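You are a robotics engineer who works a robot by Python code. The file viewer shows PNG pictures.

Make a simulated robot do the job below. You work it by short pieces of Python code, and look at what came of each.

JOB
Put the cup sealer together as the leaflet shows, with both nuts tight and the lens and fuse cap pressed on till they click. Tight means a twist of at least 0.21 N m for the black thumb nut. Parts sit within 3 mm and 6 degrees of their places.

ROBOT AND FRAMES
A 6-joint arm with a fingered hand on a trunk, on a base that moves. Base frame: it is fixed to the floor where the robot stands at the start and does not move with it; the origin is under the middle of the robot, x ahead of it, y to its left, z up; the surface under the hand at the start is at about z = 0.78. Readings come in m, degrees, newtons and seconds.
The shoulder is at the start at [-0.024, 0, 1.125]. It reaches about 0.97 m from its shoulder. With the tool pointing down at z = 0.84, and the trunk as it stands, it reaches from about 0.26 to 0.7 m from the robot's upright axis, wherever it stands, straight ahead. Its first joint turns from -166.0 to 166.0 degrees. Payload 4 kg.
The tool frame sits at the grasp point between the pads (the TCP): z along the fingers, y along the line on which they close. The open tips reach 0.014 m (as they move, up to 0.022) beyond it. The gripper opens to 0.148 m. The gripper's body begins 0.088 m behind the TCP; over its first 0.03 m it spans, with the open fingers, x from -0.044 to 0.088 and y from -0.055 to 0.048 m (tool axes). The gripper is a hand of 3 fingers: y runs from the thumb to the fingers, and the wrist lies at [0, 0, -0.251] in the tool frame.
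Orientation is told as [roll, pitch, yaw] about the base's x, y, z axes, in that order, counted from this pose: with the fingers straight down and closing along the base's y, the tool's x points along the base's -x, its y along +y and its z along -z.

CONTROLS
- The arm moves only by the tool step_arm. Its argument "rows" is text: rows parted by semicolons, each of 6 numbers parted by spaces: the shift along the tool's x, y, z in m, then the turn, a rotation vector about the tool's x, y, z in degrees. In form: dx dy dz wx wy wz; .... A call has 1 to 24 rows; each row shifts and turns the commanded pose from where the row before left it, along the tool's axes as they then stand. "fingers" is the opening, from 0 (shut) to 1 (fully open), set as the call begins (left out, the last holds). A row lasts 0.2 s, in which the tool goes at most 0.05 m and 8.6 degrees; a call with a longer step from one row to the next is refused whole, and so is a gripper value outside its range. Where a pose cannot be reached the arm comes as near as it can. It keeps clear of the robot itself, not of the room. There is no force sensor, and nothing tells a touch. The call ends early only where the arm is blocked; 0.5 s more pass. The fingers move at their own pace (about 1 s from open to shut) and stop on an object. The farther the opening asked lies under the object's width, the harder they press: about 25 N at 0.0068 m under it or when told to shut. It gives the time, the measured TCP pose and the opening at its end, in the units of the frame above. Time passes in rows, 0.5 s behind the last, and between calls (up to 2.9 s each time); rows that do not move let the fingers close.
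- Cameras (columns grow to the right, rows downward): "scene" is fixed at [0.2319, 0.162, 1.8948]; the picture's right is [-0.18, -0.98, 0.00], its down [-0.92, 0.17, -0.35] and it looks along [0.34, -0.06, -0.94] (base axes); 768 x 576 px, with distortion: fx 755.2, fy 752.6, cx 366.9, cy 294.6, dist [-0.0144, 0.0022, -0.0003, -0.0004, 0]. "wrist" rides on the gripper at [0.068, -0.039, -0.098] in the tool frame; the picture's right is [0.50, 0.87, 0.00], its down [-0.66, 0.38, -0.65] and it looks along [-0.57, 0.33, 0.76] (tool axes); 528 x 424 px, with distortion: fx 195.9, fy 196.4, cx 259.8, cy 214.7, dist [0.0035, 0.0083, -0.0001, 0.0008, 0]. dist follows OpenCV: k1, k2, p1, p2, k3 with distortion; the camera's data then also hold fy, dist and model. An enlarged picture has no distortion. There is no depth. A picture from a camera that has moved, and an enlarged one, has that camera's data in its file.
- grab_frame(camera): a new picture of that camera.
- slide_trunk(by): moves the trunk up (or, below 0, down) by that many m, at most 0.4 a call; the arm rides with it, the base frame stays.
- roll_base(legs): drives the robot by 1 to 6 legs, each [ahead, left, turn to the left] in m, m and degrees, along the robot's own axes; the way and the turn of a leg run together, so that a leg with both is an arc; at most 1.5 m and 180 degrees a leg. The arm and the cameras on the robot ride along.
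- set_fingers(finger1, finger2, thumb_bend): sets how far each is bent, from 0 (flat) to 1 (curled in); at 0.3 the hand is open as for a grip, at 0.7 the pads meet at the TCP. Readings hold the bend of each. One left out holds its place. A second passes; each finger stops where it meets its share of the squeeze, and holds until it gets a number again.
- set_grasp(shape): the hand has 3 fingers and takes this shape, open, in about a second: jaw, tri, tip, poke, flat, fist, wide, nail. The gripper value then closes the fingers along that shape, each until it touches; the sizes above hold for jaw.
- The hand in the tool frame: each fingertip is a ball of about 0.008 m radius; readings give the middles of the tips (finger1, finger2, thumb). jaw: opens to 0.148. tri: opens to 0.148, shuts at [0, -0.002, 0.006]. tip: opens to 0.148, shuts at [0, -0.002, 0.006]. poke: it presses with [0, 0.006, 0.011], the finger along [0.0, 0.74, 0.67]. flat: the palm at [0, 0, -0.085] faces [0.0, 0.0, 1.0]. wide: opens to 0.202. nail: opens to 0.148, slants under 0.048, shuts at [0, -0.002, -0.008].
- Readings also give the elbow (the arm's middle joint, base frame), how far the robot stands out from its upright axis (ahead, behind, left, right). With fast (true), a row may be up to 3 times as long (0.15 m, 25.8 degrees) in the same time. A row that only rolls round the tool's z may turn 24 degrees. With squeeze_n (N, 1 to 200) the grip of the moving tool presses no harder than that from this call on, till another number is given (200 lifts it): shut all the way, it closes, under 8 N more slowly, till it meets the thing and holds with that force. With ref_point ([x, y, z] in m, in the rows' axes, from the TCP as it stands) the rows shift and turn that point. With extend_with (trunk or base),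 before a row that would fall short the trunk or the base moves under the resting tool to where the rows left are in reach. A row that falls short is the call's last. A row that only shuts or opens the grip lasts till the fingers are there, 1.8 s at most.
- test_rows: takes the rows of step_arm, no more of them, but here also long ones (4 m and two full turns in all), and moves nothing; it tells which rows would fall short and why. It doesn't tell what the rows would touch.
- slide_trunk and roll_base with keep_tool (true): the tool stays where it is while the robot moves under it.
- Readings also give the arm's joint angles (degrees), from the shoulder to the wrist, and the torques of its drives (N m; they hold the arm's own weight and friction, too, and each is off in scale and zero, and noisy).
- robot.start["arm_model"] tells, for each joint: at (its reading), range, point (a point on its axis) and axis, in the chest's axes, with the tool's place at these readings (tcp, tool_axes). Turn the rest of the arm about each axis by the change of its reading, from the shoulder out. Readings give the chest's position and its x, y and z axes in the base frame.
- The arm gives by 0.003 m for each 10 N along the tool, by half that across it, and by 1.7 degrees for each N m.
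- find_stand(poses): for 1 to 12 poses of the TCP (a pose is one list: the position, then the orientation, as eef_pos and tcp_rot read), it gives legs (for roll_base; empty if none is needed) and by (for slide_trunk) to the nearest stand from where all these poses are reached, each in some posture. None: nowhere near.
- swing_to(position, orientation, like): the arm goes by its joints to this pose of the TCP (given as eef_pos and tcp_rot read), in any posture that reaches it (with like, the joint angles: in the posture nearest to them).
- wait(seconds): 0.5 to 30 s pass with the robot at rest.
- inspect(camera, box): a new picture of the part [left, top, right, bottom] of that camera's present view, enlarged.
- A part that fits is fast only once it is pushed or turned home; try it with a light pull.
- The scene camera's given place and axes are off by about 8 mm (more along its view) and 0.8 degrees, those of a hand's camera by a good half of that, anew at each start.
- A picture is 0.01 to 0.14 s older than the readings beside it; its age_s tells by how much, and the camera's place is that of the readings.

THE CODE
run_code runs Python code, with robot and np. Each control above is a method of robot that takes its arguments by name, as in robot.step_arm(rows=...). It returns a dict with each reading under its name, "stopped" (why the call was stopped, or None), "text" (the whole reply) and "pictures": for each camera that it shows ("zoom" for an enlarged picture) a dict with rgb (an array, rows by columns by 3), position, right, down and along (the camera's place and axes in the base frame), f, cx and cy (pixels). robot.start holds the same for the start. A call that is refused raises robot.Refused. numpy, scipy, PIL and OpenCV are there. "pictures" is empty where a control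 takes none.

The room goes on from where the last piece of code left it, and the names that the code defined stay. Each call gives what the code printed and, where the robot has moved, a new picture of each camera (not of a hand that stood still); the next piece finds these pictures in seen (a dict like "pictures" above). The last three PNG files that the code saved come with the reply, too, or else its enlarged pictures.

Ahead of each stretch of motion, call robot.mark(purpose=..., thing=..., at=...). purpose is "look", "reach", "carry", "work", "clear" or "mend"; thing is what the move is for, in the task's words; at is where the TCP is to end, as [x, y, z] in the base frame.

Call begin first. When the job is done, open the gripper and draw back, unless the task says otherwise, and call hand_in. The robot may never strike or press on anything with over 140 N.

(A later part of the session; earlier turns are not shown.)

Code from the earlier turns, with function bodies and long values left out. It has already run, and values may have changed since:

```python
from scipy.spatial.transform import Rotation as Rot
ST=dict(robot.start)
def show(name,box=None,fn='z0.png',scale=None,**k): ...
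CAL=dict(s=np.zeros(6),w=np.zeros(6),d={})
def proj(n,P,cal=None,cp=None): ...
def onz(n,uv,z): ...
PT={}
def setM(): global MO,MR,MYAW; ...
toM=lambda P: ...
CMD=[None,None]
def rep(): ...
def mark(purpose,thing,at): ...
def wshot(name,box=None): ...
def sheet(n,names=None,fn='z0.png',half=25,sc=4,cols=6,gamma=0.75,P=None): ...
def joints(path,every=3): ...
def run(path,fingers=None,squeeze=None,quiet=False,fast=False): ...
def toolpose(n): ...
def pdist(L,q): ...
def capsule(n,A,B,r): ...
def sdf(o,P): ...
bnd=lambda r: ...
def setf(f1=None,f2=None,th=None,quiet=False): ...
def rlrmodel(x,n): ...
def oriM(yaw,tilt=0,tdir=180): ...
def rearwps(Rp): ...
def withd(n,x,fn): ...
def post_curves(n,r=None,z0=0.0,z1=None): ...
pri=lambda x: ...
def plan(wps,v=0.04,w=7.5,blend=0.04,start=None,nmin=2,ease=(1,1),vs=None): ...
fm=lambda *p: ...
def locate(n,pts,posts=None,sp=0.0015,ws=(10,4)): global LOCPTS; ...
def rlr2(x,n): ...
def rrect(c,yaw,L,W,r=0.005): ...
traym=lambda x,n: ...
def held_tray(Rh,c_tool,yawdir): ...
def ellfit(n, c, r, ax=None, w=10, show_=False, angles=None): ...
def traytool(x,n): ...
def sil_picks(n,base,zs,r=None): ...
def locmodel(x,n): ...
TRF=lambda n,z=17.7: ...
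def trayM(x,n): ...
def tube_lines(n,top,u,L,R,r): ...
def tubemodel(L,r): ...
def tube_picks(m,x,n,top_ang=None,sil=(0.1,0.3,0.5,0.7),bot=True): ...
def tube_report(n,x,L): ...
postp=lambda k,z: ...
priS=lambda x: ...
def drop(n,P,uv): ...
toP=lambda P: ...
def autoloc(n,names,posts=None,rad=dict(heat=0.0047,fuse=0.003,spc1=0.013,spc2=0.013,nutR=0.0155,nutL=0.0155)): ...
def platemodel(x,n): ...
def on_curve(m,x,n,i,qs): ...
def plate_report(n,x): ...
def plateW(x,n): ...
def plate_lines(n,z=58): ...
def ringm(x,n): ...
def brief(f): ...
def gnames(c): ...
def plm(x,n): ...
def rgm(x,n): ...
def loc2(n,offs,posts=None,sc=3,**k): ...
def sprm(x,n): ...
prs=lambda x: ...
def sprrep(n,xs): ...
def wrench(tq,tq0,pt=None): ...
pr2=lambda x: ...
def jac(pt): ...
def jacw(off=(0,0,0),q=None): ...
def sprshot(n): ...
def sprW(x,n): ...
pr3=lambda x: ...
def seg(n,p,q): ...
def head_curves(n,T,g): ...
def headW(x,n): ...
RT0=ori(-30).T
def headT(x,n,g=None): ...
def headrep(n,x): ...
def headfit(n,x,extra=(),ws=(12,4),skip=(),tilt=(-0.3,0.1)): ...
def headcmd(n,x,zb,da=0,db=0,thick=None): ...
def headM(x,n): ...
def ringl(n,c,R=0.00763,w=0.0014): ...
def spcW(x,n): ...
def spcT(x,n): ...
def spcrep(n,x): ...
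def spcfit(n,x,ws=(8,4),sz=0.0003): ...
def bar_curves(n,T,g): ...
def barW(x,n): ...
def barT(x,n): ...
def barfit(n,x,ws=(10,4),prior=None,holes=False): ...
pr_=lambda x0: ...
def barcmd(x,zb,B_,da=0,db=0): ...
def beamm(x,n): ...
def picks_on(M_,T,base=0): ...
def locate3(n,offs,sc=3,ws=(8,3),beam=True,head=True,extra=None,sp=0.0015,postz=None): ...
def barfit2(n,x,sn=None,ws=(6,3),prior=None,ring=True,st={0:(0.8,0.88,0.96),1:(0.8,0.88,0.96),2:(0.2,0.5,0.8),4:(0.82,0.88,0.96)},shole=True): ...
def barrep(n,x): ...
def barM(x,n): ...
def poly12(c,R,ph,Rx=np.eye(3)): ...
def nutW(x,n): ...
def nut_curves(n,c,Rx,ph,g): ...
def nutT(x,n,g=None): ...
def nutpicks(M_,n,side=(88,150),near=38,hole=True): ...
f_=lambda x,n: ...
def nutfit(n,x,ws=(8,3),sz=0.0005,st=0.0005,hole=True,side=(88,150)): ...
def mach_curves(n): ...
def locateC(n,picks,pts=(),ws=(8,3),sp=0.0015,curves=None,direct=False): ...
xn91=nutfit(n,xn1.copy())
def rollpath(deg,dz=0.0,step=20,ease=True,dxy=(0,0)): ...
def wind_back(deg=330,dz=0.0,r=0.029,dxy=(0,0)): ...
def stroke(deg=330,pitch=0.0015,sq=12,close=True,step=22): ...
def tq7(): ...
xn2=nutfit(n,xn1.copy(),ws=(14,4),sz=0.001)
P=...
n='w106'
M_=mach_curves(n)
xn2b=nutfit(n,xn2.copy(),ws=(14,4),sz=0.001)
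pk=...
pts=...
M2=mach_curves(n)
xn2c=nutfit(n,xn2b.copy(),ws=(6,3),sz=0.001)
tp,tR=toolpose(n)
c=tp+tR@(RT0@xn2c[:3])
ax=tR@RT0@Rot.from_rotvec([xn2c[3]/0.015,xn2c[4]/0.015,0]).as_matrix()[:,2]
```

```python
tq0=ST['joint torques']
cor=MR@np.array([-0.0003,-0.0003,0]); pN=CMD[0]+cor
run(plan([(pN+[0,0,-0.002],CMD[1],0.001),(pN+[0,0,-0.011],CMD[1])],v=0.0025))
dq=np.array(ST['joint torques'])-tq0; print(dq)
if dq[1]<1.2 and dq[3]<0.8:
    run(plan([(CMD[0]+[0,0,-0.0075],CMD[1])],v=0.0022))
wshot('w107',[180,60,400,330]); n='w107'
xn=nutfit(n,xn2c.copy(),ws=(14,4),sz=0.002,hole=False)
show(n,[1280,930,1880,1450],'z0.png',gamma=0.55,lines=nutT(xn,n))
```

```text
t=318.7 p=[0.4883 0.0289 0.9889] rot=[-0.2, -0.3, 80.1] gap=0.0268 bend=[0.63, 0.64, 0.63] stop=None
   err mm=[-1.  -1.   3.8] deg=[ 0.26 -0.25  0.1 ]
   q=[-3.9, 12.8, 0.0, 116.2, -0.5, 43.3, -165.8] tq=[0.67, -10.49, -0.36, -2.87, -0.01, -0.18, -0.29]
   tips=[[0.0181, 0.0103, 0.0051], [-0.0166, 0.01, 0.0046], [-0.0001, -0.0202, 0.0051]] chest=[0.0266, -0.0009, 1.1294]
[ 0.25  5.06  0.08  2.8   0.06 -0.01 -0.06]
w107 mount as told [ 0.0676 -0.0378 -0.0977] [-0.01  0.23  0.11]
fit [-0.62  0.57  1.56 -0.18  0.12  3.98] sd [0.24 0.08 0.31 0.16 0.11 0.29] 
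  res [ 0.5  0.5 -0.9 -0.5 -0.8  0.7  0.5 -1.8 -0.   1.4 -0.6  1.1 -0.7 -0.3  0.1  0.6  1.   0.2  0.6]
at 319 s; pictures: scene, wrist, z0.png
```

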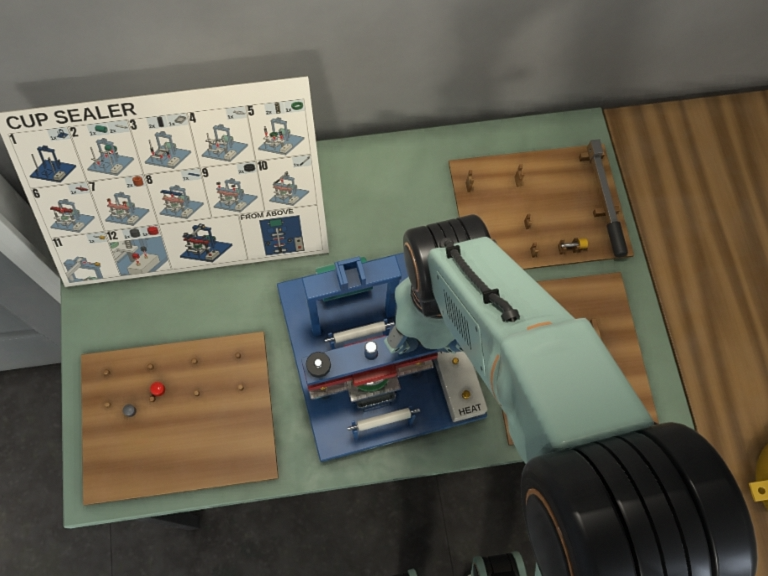

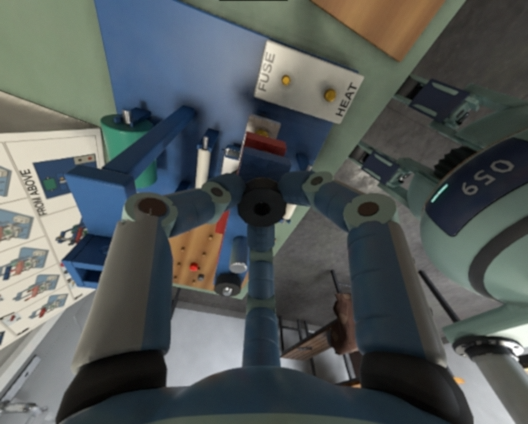

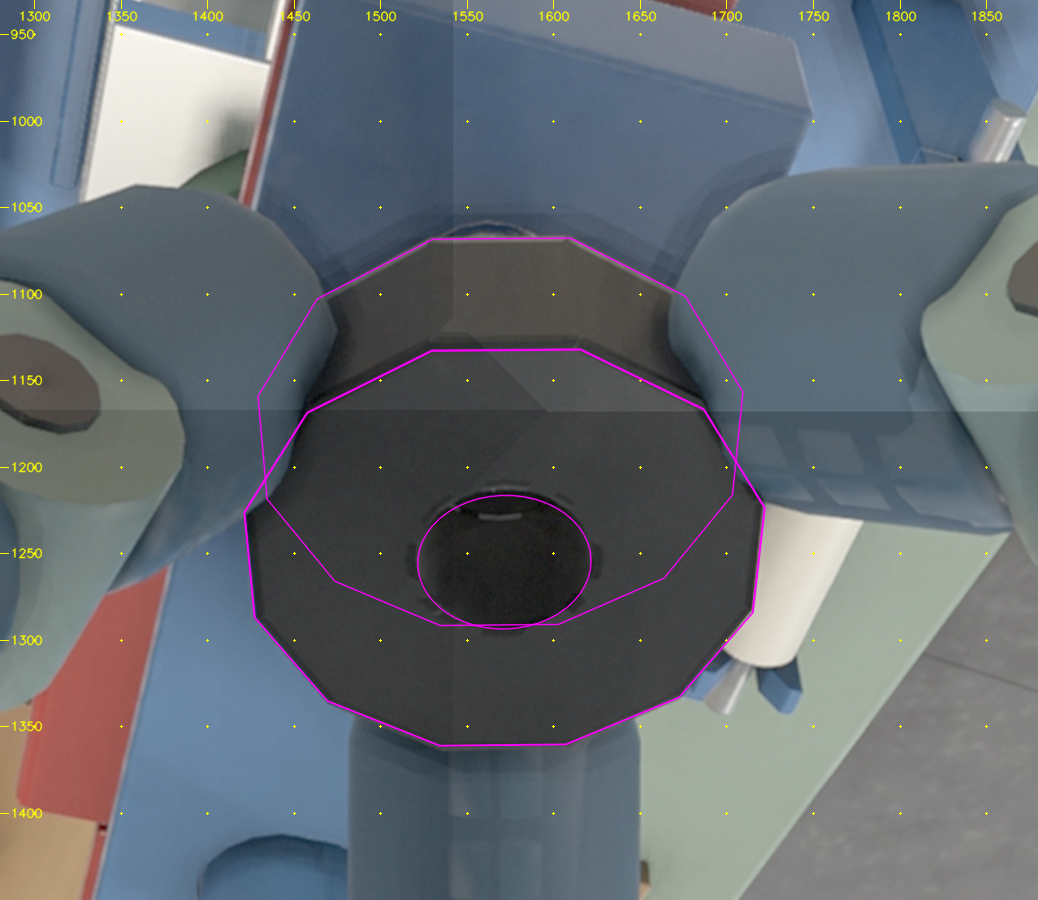

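```python
CAL['d'][n]=CAL['d']['w106'].copy()
M_=mach_curves(n)
show(n,[1280,1360,1560,1800],'z1.png',gamma=0.7,lines=M_)
show(n,[1400,880,1800,1140],'z0.png',gamma=0.7,lines=M_)
sheet(n,['heat','fuse','bsnr','lens','fcap'],'z2.png',half=50,sc=3,cols=4)
```

```text
at 319 s; pictures: z1.png, z0.png, z2.png
```

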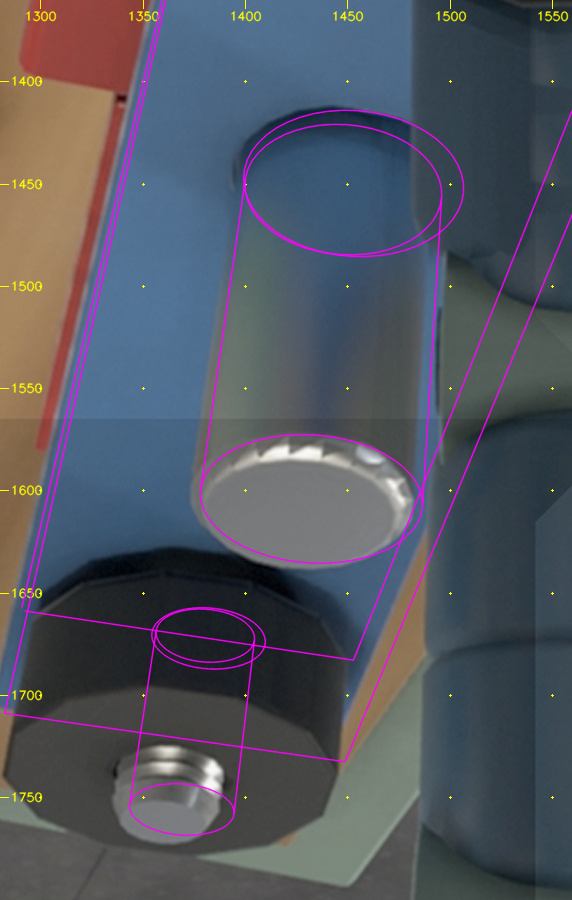

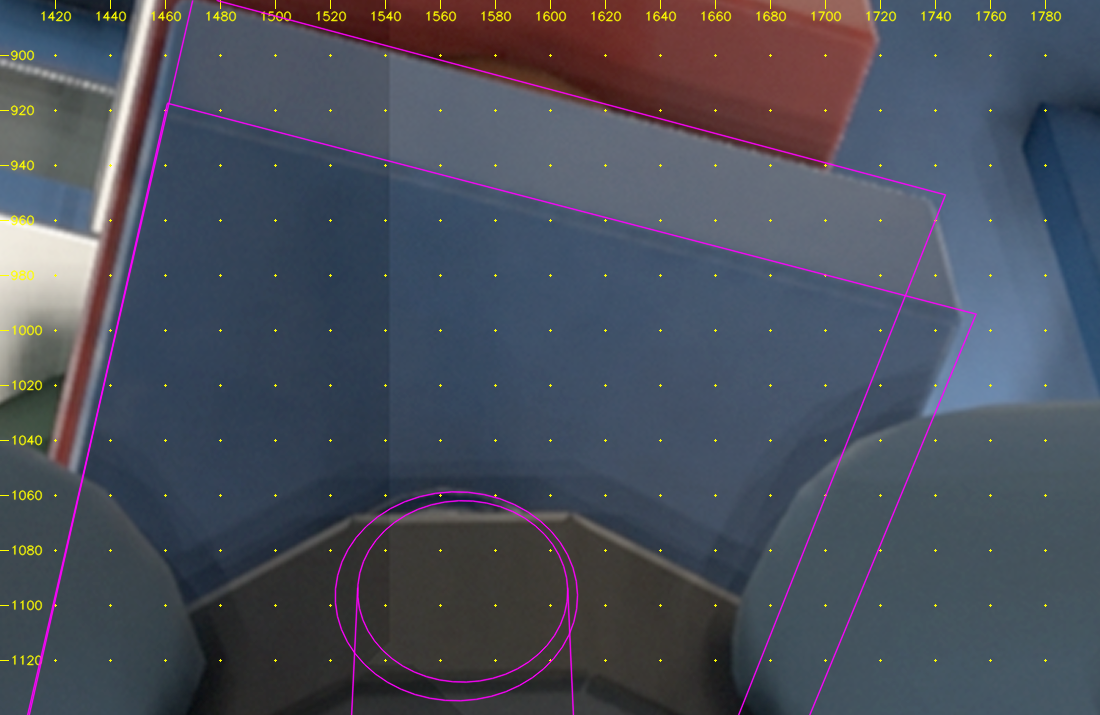

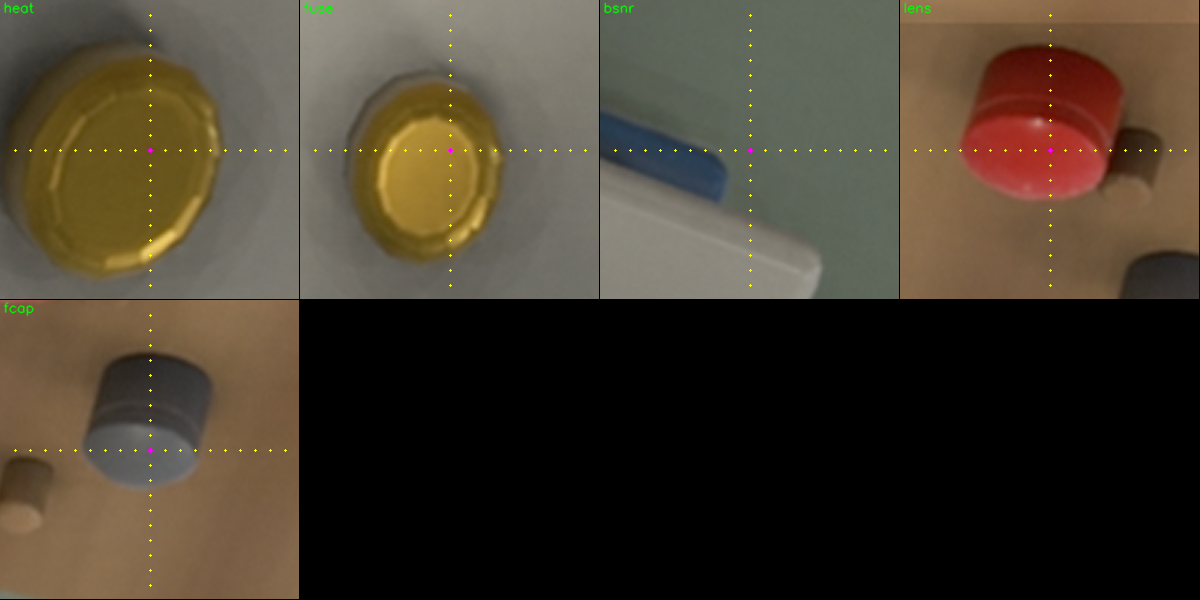

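```python
pk=[(17,(1374,1600)),(17,(1395,1630)),(17,(1432,1639)),(17,(1465,1631)),(18,(1385,1520)),(22,(1337,1745)),(23,(1389,1745))]
pts=[(PT['heat'],tuple(np.ravel(proj(n,PT['heat']))+[-7.3,3.7])),(PT['fuse'],tuple(np.ravel(proj(n,PT['fuse']))+[-7.3,9])),(PT['lens'],tuple(np.ravel(proj(n,PT['lens']))+[-5,2])),(postp('postL',175.7),(1361.5,1762))]
# bar end features, taken from the located w106
for q6,q7 in [((1754,967),(1749,996))]:
    pts.append((onz('w106',q6,MO[2]+0.1567),q7))
locateC(n,pk,pts,ws=(3,2))
M2=mach_curves(n)
xn=nutfit(n,xn.copy(),ws=(6,3),sz=0.001,hole=False)
tp,tR=toolpose(n); c=tp+tR@(RT0@xn[:3]); print('nut top centre',toM(c)*1e3,'post',toM(postp('postR',175.7))*1e3)
ax=tR@RT0@Rot.from_rotvec([xn[3]/0.015,xn[4]/0.015,0]).as_matrix()[:,2]; print('axis',MR.T@ax, 'bottom',toM(c-ax*0.0145)*1e3)
show(n,[1380,930,1780,1400],'z1.png',gamma=0.55,lines=M2+nutT(xn,n))
```

```text
fit [-0.54 -0.14 -0.7  -1.76 -0.89  0.62] sd [0.11 0.15 0.15 0.88 1.1  0.75] 
  res [-1.4  0.1  1.1  0.3 -1.2  2.1  1.8 -0.5 -1.5  0.6  3.9 -0.6 -0.2  0.3 -0.7  0.  -1.1 -0.4 -0.1 -0.5 -0.7 -0.3  0.2]
bias [-1.5  -1.12  3.12] [ 0.16 -0.3   0.14]
fit [-0.67  0.57  1.63 -0.19  0.15  3.96] sd [0.23 0.09 0.3  0.16 0.11 0.29] 
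  res [ 0.5  0.5 -0.7 -0.7 -0.7  0.5  0.6 -1.9  0.   1.5 -0.7  1.1 -0.8 -0.3 -0.   0.7  0.1 -0.   0. ]
nut top centre [ -0.8006 -71.3718 189.7425] post [  0.     -69.9626 175.7   ]
axis [-0.02    0.0037  0.9998] bottom [ -0.5104 -71.4261 175.2456]
at 319 s; pictures: z1.png
```

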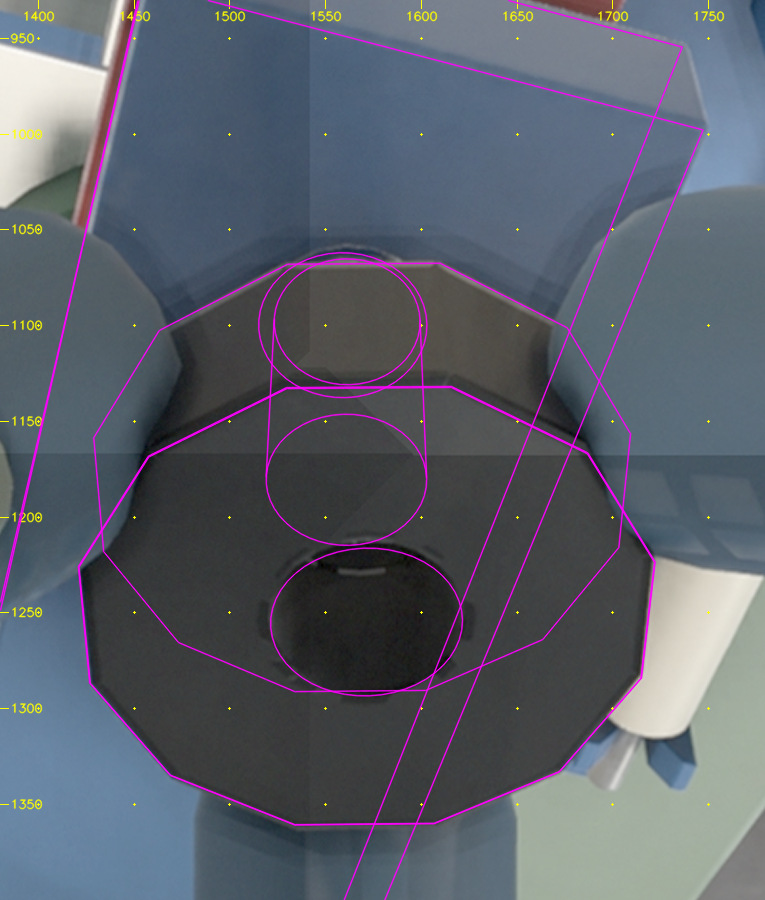

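```python
mark('mend','black thumb nut',postp('postR',183))
cor=MR@np.array([0.0006,0.0013,0])
p0=CMD[0].copy()
path=[(p0+[0,0,0.002],CMD[1]),(p0+cor*0.3+[0,0,0.004],CMD[1]),(p0+cor*0.8+[0,0,0.0042],CMD[1]),(p0+cor+[0,0,0.0035],CMD[1]),(p0+cor+[0,0,0.002],CMD[1]),(p0+cor+[0,0,0.0005],CMD[1]),(p0+cor+[0,0,-0.001],CMD[1])]
run(path)
dq=np.array(ST['joint torques'])-tq0; print(dq)
wshot('w108',[180,60,400,330]); n='w108'
xn=nutfit(n,xn.copy(),ws=(14,4),sz=0.002,hole=False)
show(n,[1280,930,1880,1450],'z0.png',gamma=0.55,lines=nutT(xn,n))
```

```text
t=320.2 p=[0.489  0.0298 0.9832] rot=[-0.1, -0.1, 80.1] gap=0.0269 bend=[0.63, 0.64, 0.63] stop=None
   err mm=[-0.7 -1.4 -0.9] deg=[ 0.08 -0.12  0.1 ]
   q=[-4.1, 13.3, 0.0, 116.2, -0.6, 42.9, -165.6] tq=[0.36, -14.93, -0.52, -5.67, -0.15, -0.2, -0.2]
   tips=[[0.0181, 0.0103, 0.0051], [-0.0166, 0.0097, 0.0064], [-0.0001, -0.0202, 0.0051]] chest=[0.0271, -0.0007, 1.1293]
[-0.06  0.62 -0.08  0.   -0.08 -0.03  0.03]
w108 mount as told [ 0.0676 -0.0375 -0.0983] [-0.09  0.06 -0.02]
fit [-0.51  0.36  0.76  0.01  0.6   3.96] sd [0.19 0.1  0.26 0.17 0.09 0.27] 
  res [ 1.1  0.  -0.4 -0.9 -1.1  0.2  0.3  0.5  0.1  0.6 -0.8  0.3 -0.8 -0.5  0.   0.7 -0.4  0.4  0.9]
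at 320 s; pictures: scene, wrist, z0.png
```

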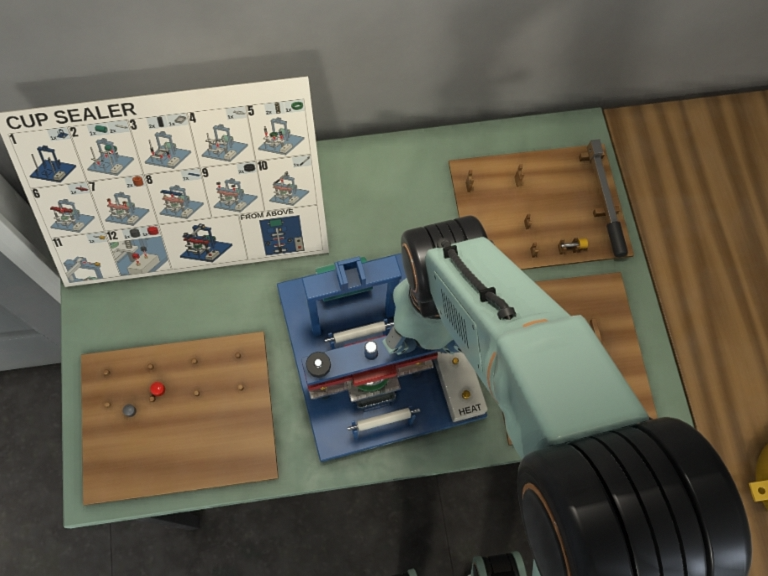

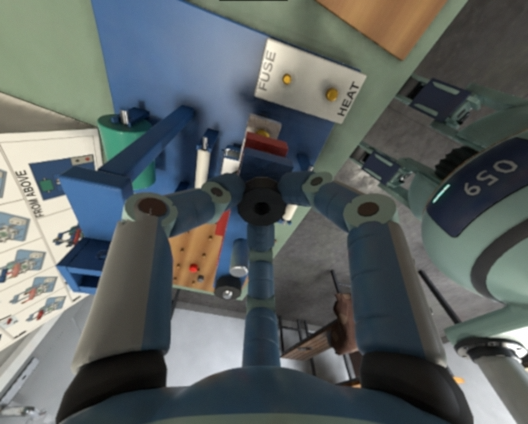

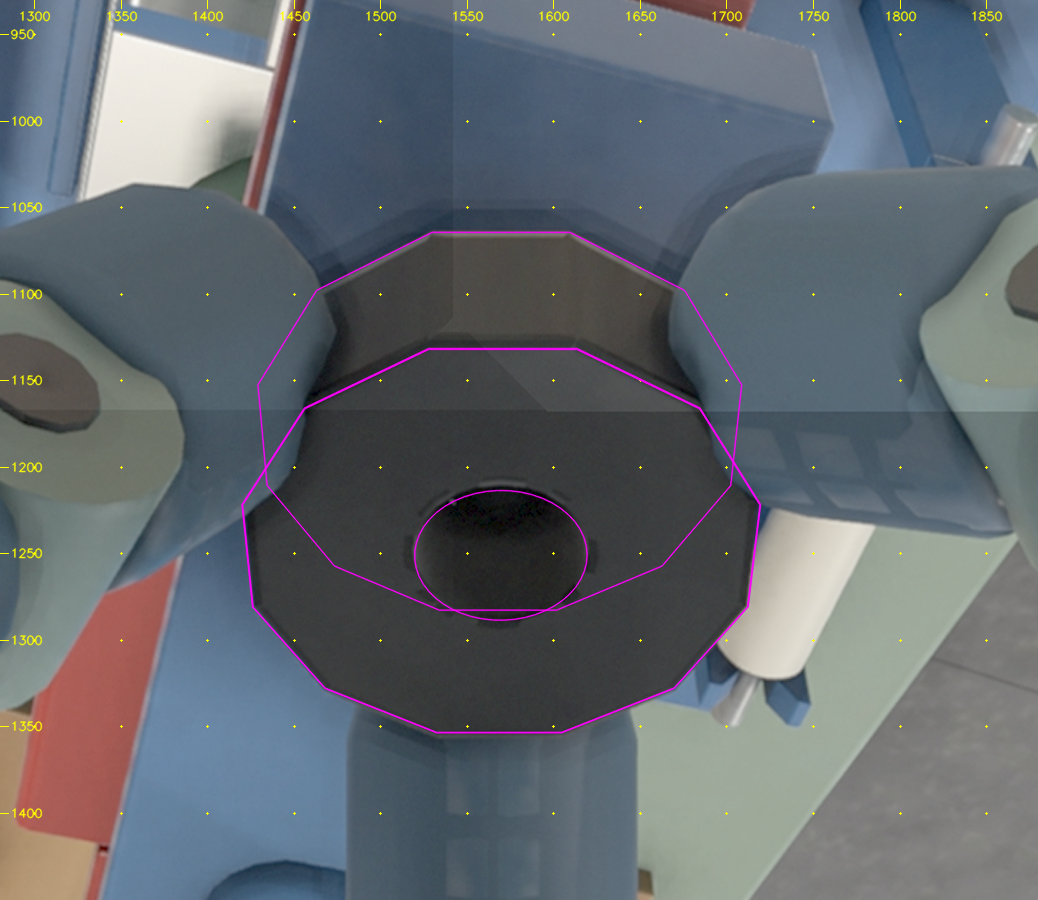

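```python
mark('carry','black thumb nut',postp('postR',176))
run(plan([(CMD[0]+[0,0,-0.0078],CMD[1])],v=0.0022))
dq=np.array(ST['joint torques'])-tq0; print(dq)
wshot('w109',[180,60,400,330]); n='w109'
xn=nutfit(n,xn.copy(),ws=(14,4),sz=0.002,hole=False)
show(n,[1280,930,1880,1450],'z0.png',gamma=0.55,lines=nutT(xn,n))
```

```text
t=321.5 p=[0.4897 0.0313 0.9755] rot=[-0.1, -0.1, 80.1] gap=0.0268 bend=[0.63, 0.63, 0.63] stop=None
   err mm=[-0.   0.1 -0.8] deg=[ 0.08 -0.12  0.1 ]
   q=[-4.1, 14.1, 0.0, 116.6, -0.6, 41.7, -165.6] tq=[0.58, -14.19, -0.44, -5.11, -0.25, -0.16, -0.16]
   tips=[[0.0181, 0.0103, 0.0051], [-0.018, 0.0099, 0.0059], [-0.0001, -0.0202, 0.0051]] chest=[0.0279, 0.0001, 1.1289]
[ 0.16  1.36  0.    0.56 -0.18  0.01  0.07]
w109 mount as told [ 0.069  -0.0372 -0.0986] [-0.04  0.02 -0.08]
fit [-0.78  0.45  1.31  0.1   0.74  4.05] sd [0.23 0.09 0.33 0.16 0.09 0.29] 
  res [-0.5 -2.   2.   1.7 -0.9 -1.   0.5 -0.1  0.6  0.  -0.3  0.4  0.2 -0.9  0.4  0.2  0.3  0.2  0.3]
at 322 s; pictures: scene, wrist, z0.png
```

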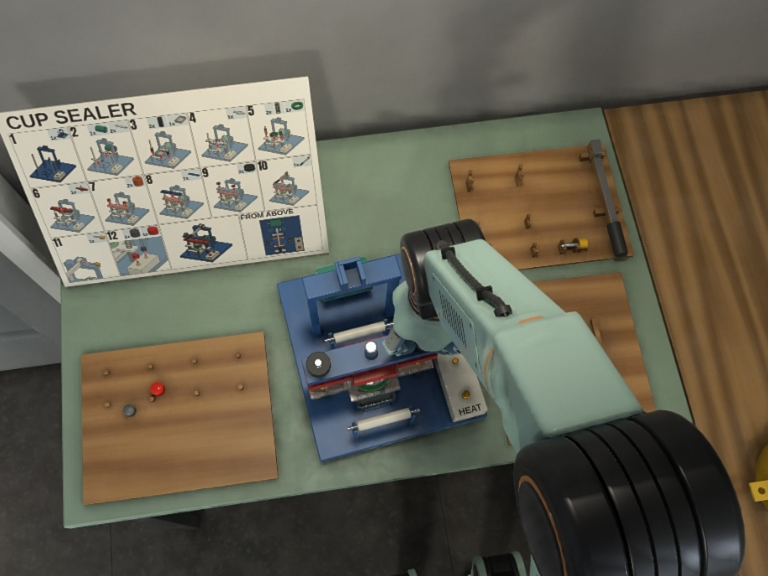

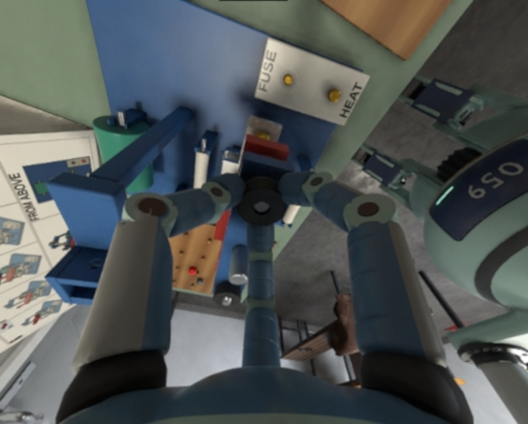

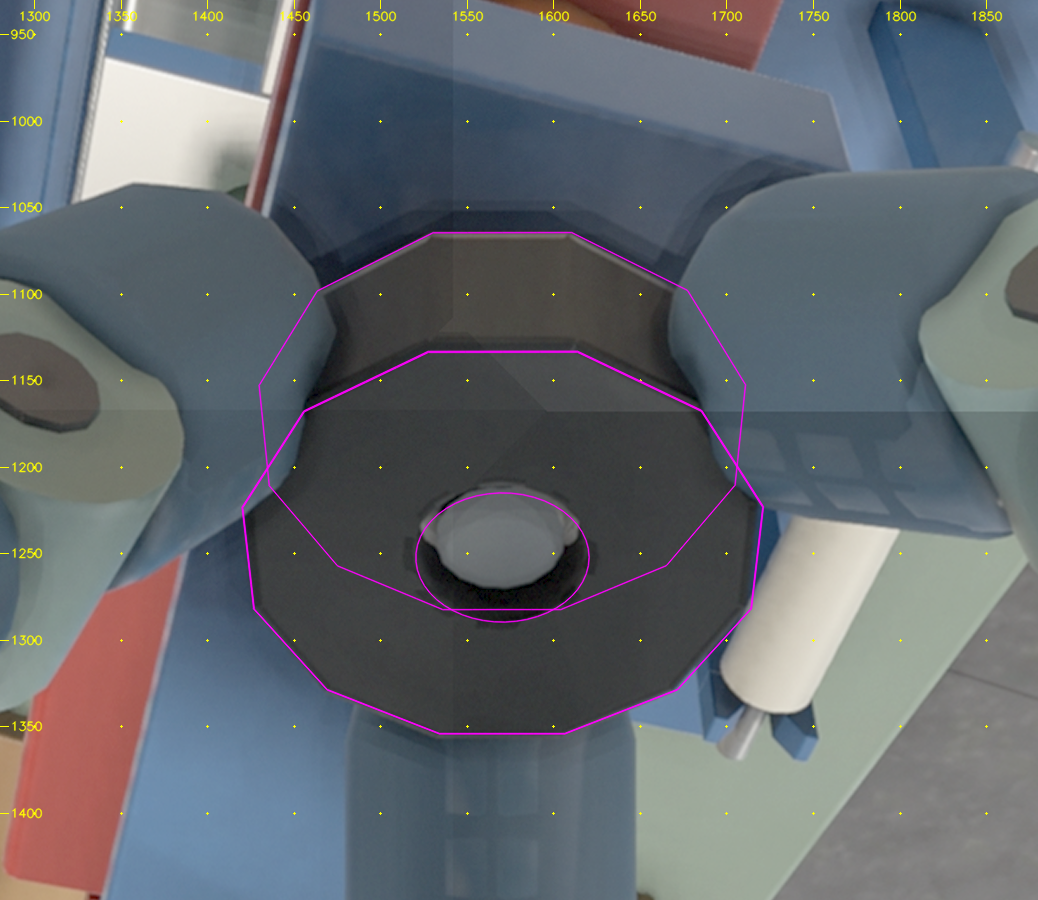

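```python
mark('work','black thumb nut',postp('postR',175))
P=rollpath(332,-0.0013,step=22)
P=[(p+[0,0,-0.0008*min(1,(i+1)/2)],R) for i,(p,R) in enumerate(P)]
joints(P)
run(P)
wshot('w110'); n='w110'
xn=nutfit(n,xn.copy(),ws=(14,4),sz=0.002,hole=False)
show(n,[1280,930,1880,1450],'z0.png',gamma=0.55,lines=nutT(xn,n))
```

```text
17 rows; q end [ -4.  14. 116.  -1.  42. 167.] min [  -4.   14.  116.   -1.   42. -155.] max [ -4.  14. 116.  -1.  42. 167.] maxstep [ 0.  0.  0.  0.  0. 21.] err 0.0
t=325.4 p=[0.4881 0.0308 0.9751] rot=[0.0, 0.0, 107.7] gap=0.0272 bend=[0.63, 0.64, 0.63] stop=None
   err mm=[-1.6 -0.4  0.9] deg=[-0.  -0.  -0.3]
   q=[-4.3, 14.2, 0.0, 116.7, -1.0, 41.4, 167.3] tq=[0.48, -13.64, -0.5, -4.85, -0.33, -0.11, -0.15]
   tips=[[0.0181, 0.0103, 0.0051], [-0.0169, 0.0116, 0.0052], [-0.0001, -0.0202, 0.0051]] chest=[0.0278, 0.0001, 1.1289]
w110 mount as told [ 0.067  -0.0366 -0.0966] [-0.07  0.08  0.04]
fit [-0.64  0.36  1.25  0.08  0.64  4.48] sd [0.18 0.09 0.25 0.16 0.09 0.26] 
  res [ 1.   0.2 -0.5 -0.9 -0.5 -0.1  0.3  0.5  0.2  0.6 -1.3  0.3 -0.5 -0.4 -0.   0.6 -0.  -0.  -0.2]
at 325 s; pictures: scene, wrist, z0.png
```

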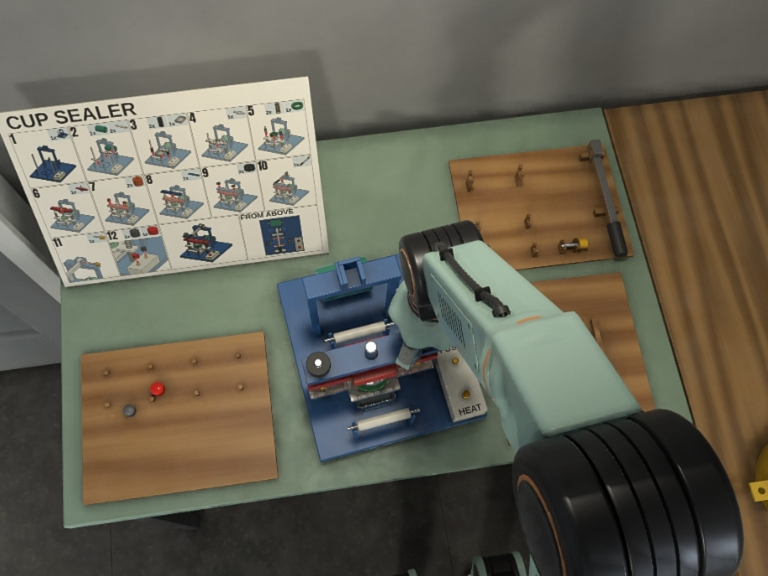

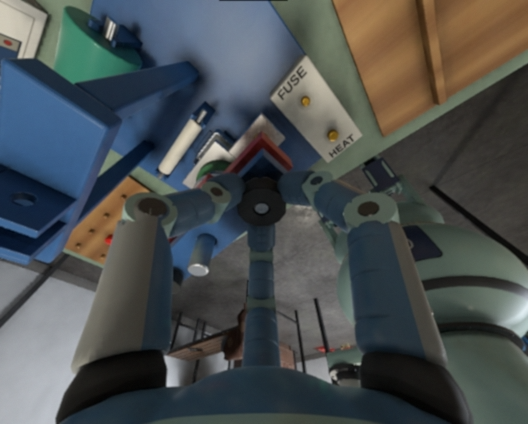

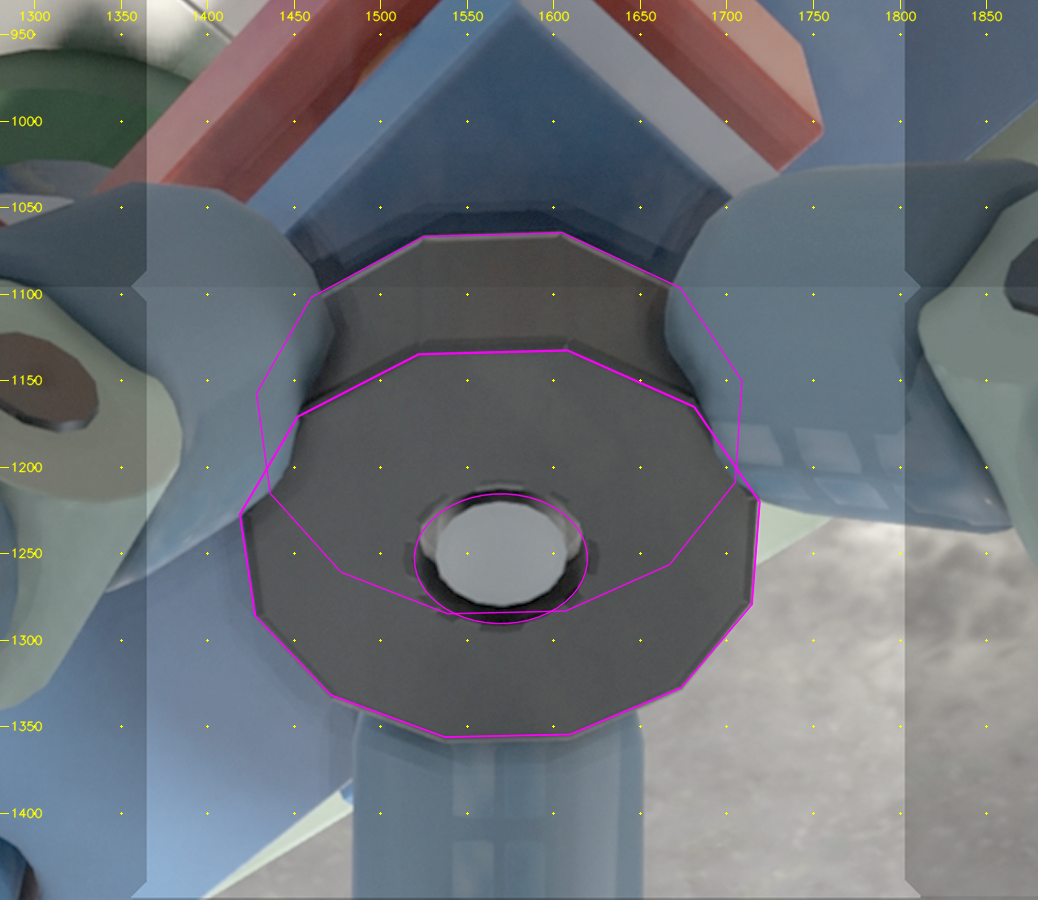

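```python
wind_back(332,0.0026)
stroke(332)
if abs(tq7()+0.21)<0.12:
    wind_back(334,0.0007)
    stroke(334)
wshot('w111'); n='w111'
xn=nutfit(n,xn91.copy(),ws=(14,4),sz=0.002,hole=False)
show(n,[1280,930,1880,1450],'z0.png',gamma=0.55,lines=nutT(xn,n))
```

```text
t=329.8 p=[0.4882 0.0306 0.9757] rot=[0.0, -0.2, 79.9] gap=0.0431 bend=[0.59, 0.59, 0.58] stop=None
   err mm=[-1.5 -0.6 -1.1] deg=[ 0.2  -0.03 -0.1 ]
   q=[-4.1, 14.2, 0.0, 116.5, -0.7, 41.9, -165.2] tq=[1.09, -15.41, -0.4, -5.56, -0.12, -0.2, -0.24]
   tips=[[0.0246, 0.014, 0.0059], [-0.0245, 0.0145, 0.0062], [-0.0001, -0.0293, 0.0067]] chest=[0.0279, -0.0, 1.1289]
t=334.7 p=[0.4886 0.0301 0.974 ] rot=[-0.1, -0.2, 108.0] gap=0.0267 bend=[0.63, 0.64, 0.63] stop=None
   err mm=[-1.1 -1.1 -1.4] deg=[ 0.22 -0.03 -0.  ]
   q=[-4.0, 14.2, 0.0, 116.8, -0.5, 41.4, 166.4] tq=[0.33, -15.42, -0.25, -5.71, -0.16, -0.17, -0.27]
   tips=[[0.0192, 0.0107, 0.0054], [-0.0167, 0.0097, 0.006], [-0.0003, -0.0208, 0.006]] chest=[0.0277, -0.0001, 1.1289]
t=339.3 p=[0.4897 0.0289 0.9758] rot=[-0.1, 0.0, 82.2] gap=0.043 bend=[0.59, 0.59, 0.58] stop=None
   err mm=[-0.  -2.3 -0.3] deg=[-0.01 -0.1   0.2 ]
   q=[-4.1, 14.1, 0.0, 116.5, -0.8, 41.7, -167.5] tq=[0.61, -15.18, -0.26, -5.73, -0.07, -0.05, -0.25]
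   tips=[[0.0243, 0.0141, 0.0061], [-0.0253, 0.0151, 0.0064], [0.0005, -0.03, 0.0059]] chest=[0.0278, -0.0, 1.1289]
t=344.1 p=[0.4889 0.0303 0.975 ] rot=[-0.1, 0.0, 107.8] gap=0.0282 bend=[0.63, 0.64, 0.62] stop=None
   err mm=[-0.8 -0.9  0.3] deg=[ 0.03 -0.09 -0.2 ]
   q=[-4.1, 14.2, 0.0, 116.8, -0.7, 41.2, 166.8] tq=[0.99, -15.39, -0.4, -5.27, -0.07, -0.1, -0.18]
   tips=[[0.0184, 0.0099, 0.0049], [-0.0162, 0.0101, 0.0043], [0.0004, -0.0199, 0.0055]] chest=[0.0279, -0.0001, 1.1289]
w111 mount as told [ 0.0669 -0.0372 -0.0972] [ 0.22 -0.11  0.05]
fit [ 0.17  0.84 -1.37  0.21  0.63  3.45] sd [0.19 0.09 0.27 0.17 0.1  0.27] 
  res [ 0.9  0.3 -0.5 -0.9 -0.7  0.1  0.2  0.4  0.2  0.4 -1.1  0.5 -0.5 -0.6  0.1  0.5  0.1  0.2  1.2]
at 344 s; pictures: scene, wrist, z0.png
```

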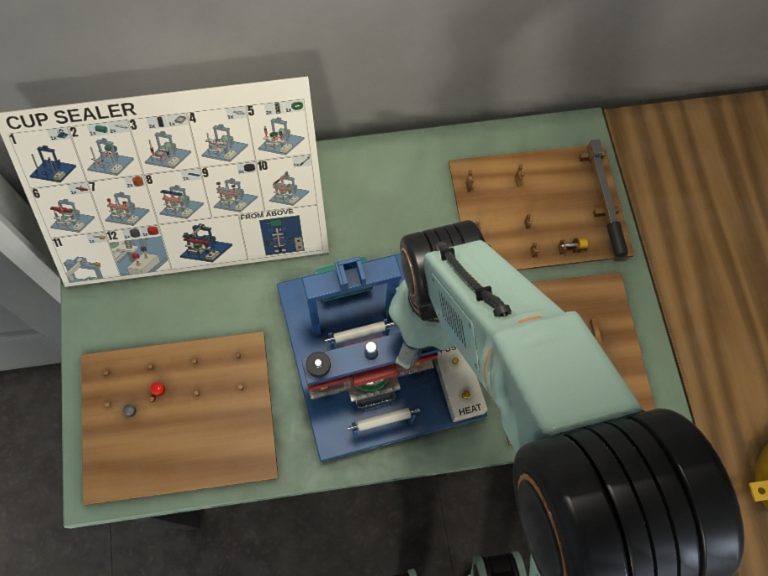

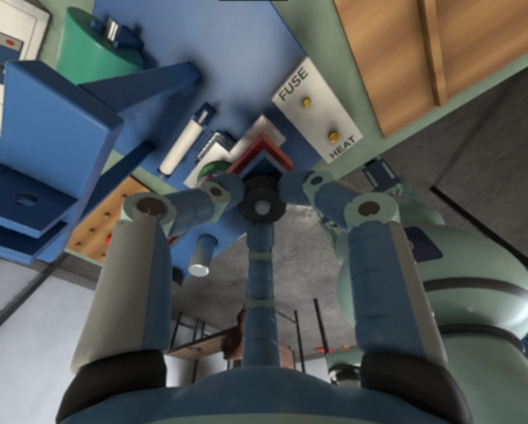

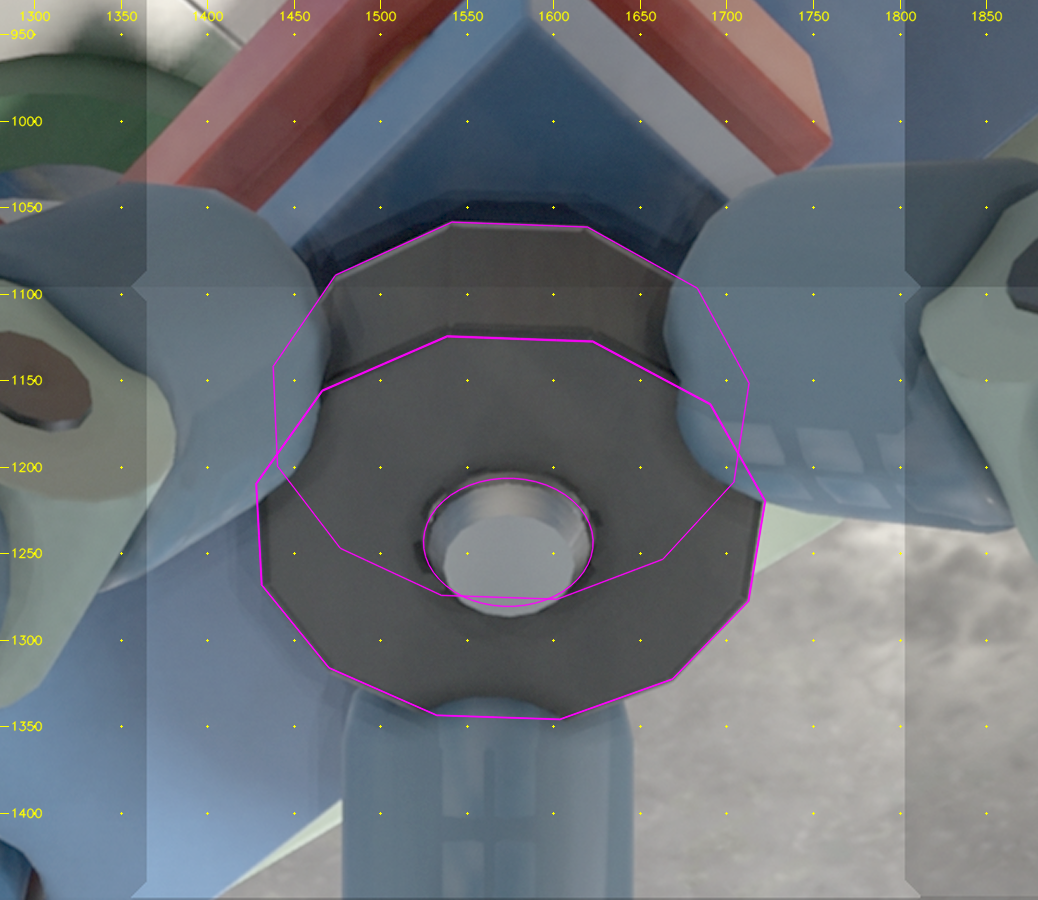

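```python
wind_back(330,0.0001)
stroke(330,sq=14)
if abs(tq7()+0.21)<0.12:
    wind_back(332,0.0)
    wshot('w112')
    stroke(110,sq=18,step=16)
wshot('w113'); n='w113'
xn=nutfit(n,xn91.copy(),ws=(14,4),sz=0.002,hole=False)
show(n,[1280,930,1880,1450],'z0.png',gamma=0.55,lines=nutT(xn,n))
```

```text
t=348.5 p=[0.4893 0.03   0.9746] rot=[0.1, -0.1, 78.1] gap=0.0436 bend=[0.59, 0.59, 0.58] stop=None
   err mm=[-0.4 -1.2 -0.2] deg=[0.12 0.08 0.1 ]
   q=[-4.0, 14.4, 0.0, 116.5, -0.8, 41.7, -163.5] tq=[0.22, -15.48, -0.32, -5.66, -0.08, -0.17, -0.15]
   tips=[[0.0252, 0.0137, 0.0042], [-0.0242, 0.0146, 0.0066], [0.0, -0.0292, 0.006]] chest=[0.0278, -0.0, 1.1289]
t=353.4 p=[0.4887 0.0312 0.9732] rot=[0.0, 0.1, 108.1] gap=0.028 bend=[0.63, 0.63, 0.63] stop=None
   err mm=[-1.  -0.  -0.2] deg=[-0.1  -0.03  0.1 ]
   q=[-4.2, 14.5, 0.0, 116.7, -1.0, 41.3, 167.0] tq=[1.0, -16.05, -0.25, -6.43, -0.25, -0.21, -0.26]
   tips=[[0.0196, 0.0099, 0.005], [-0.018, 0.0102, 0.0052], [-0.0001, -0.0206, 0.0055]] chest=[0.0279, 0.0001, 1.1289]
t=358.3 p=[0.4883 0.0307 0.9737] rot=[0.0, 0.1, 79.6] gap=0.0434 bend=[0.59, 0.59, 0.58] stop=None
   err mm=[-1.4 -0.5  0.3] deg=[-0.1   0.02 -0.4 ]
   q=[-4.2, 14.5, 0.0, 116.6, -1.0, 41.6, -164.7] tq=[0.44, -15.28, -0.36, -5.47, -0.11, -0.13, -0.2]
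   tips=[[0.0248, 0.0148, 0.0063], [-0.0247, 0.0135, 0.006], [0.0, -0.0287, 0.006]] chest=[0.0278, -0.0, 1.1289]
w112 mount as told [ 0.0691 -0.0382 -0.097 ] [-0.18  0.13  0.02]
t=361.6 p=[0.4881 0.0307 0.9723] rot=[0.2, -0.3, -30.5] gap=0.0281 bend=[0.64, 0.64, 0.62] stop=None
   err mm=[-1.6 -0.5 -0.7] deg=[ 0.02 -0.36 -0.5 ]
   q=[-4.1, 14.4, 0.0, 117.0, -0.9, 40.7, -54.8] tq=[-0.39, -14.56, -0.31, -4.32, 0.15, 0.65, -0.17]
   tips=[[0.0171, 0.0109, 0.0048], [-0.0165, 0.0098, 0.0046], [0.0002, -0.0199, 0.0052]] chest=[0.0282, -0.0001, 1.1289]
w113 mount as told [ 0.0681 -0.0388 -0.0973] [-0.06 -0.06 -0.09]
fit [ 0.07 -0.77 -0.87  0.05  0.19  4.44] sd [0.21 0.12 0.29 0.16 0.1  0.39] 
  res [-0.3  1.5  0.1 -3.2  0.5  0.4  0.5  0.6 -0.6 -0.6 -0.6 -0.2  4.  -0.3 -1.2  0.4  0.4 -0.1  0.3]
at 362 s; pictures: scene, wrist, z0.png
```

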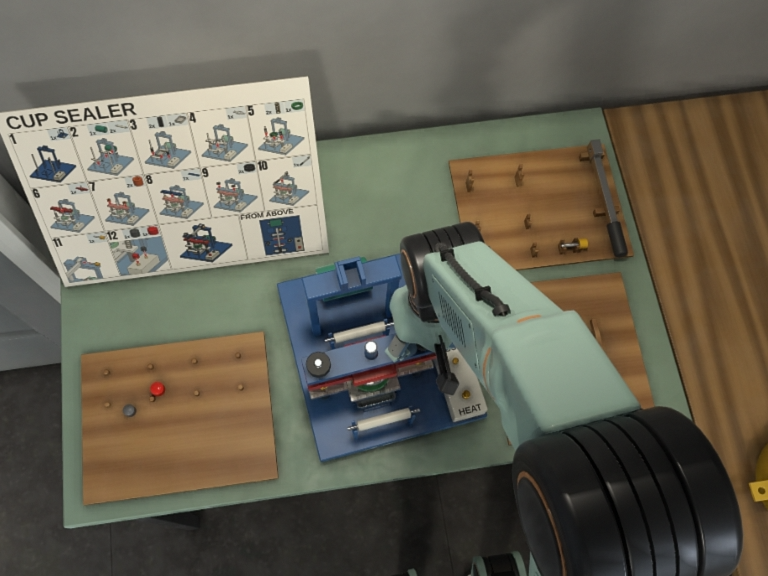

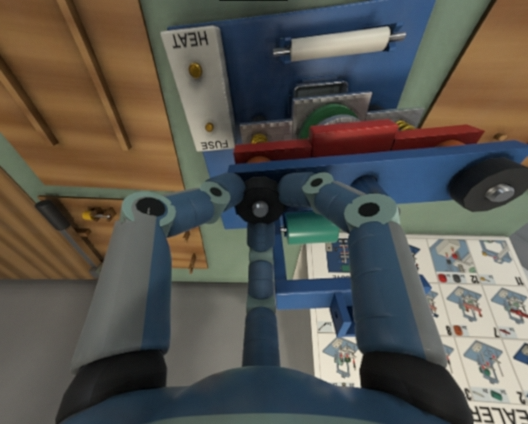

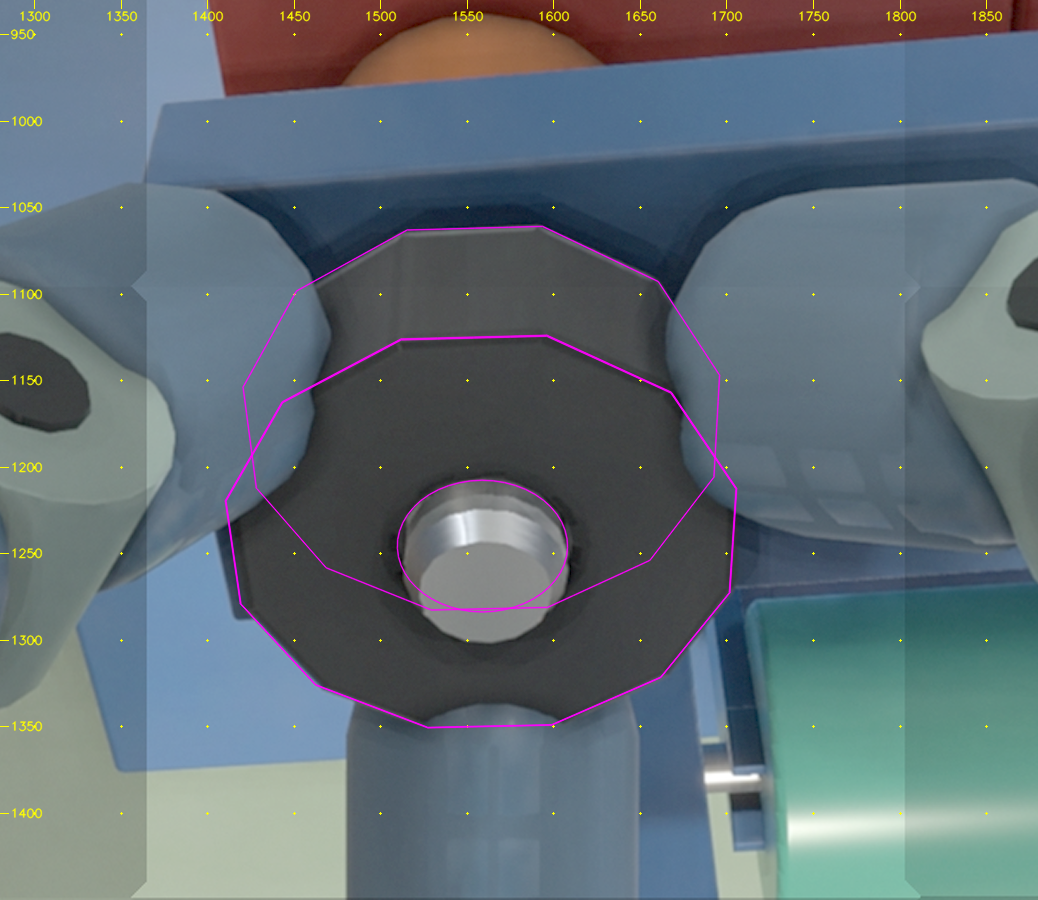

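```python
k=114
for it in range(9):
    if ST['joint angles'][6]>142: break
    T_=tq7()+0.21
    if T_>=0.35: break
    step=26 if T_<0.12 else max(10,min(24,(0.40-T_)/0.0068))
    run(rollpath(step,-0.0001 if T_<0.12 else 0,step=13 if T_<0.12 else 8,ease=False),quiet=True)
    print(ST['time_s'],ST['joint angles'][6],ST['joint torques'],ST['bend'],ST['tcp_rot'])
    wshot('w%d'%k); k+=1
rep()
n='w%d'%(k-1)
xn=nutfit(n,xn.copy(),ws=(14,4),sz=0.002,hole=False)
show(n,[1280,930,1880,1450],'z0.png',gamma=0.55,lines=nutT(xn,n))
```

```text
362.4 -28.8 [0.09, -15.59, -0.33, -4.61, 0.25, 0.51, -0.21] [0.64, 0.64, 0.62] [0.0, 0.1, -56.4]
w114 mount as told [ 0.0687 -0.0412 -0.0976] [ 0.23 -0.15 -0.07]
363.4 -3.3 [-1.88, -14.47, -0.45, -4.57, 0.62, 0.55, -0.05] [0.64, 0.64, 0.62] [0.2, 0.0, -82.1]
w115 mount as told [ 0.0682 -0.0409 -0.0971] [ 0.08  0.03 -0.06]
364.3 21.0 [-1.22, -15.25, -0.26, -4.23, 0.85, 0.28, 0.02] [0.64, 0.64, 0.62] [0.0, -0.2, -105.9]
w116 mount as told [ 0.0681 -0.0397 -0.0982] [-0.12  0.08  0.12]
365.2 44.3 [-2.2, -14.94, -0.18, -5.83, 1.26, -0.37, 0.23] [0.64, 0.65, 0.62] [0.1, 0.0, -129.6]
w117 mount as told [ 0.0682 -0.0395 -0.0964] [ 0.06  0.01 -0.06]
t=365.2 p=[0.488  0.0287 0.9723] rot=[0.1, 0.0, -129.6] gap=0.0282 bend=[0.64, 0.65, 0.62] stop=None
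   err mm=[-1.7 -2.5 -0.5] deg=[-0.06 -0.08  0.4 ]
   q=[-4.0, 14.5, 0.0, 116.9, -1.0, 40.9, 44.3] tq=[-2.2, -14.94, -0.18, -5.83, 1.26, -0.37, 0.23]
   tips=[[0.0198, 0.0082, 0.0047], [-0.0153, 0.0117, 0.0049], [0.0002, -0.0199, 0.0052]] chest=[0.0283, -0.0004, 1.1301]
fit [-1.19 -0.19 -0.43  0.09  0.61  7.3 ] sd [0.23 0.09 0.31 0.16 0.09 0.26] 
  res [ 0.2 -0.   0.2 -0.6 -1.3 -1.   0.4 -0.   0.8  0.3  0.7 -0.8  0.6 -0.3 -1.  -1.2  0.2  0.3  1.4  0.2  0.1  0.8]
at 365 s; pictures: scene, wrist, z0.png
```

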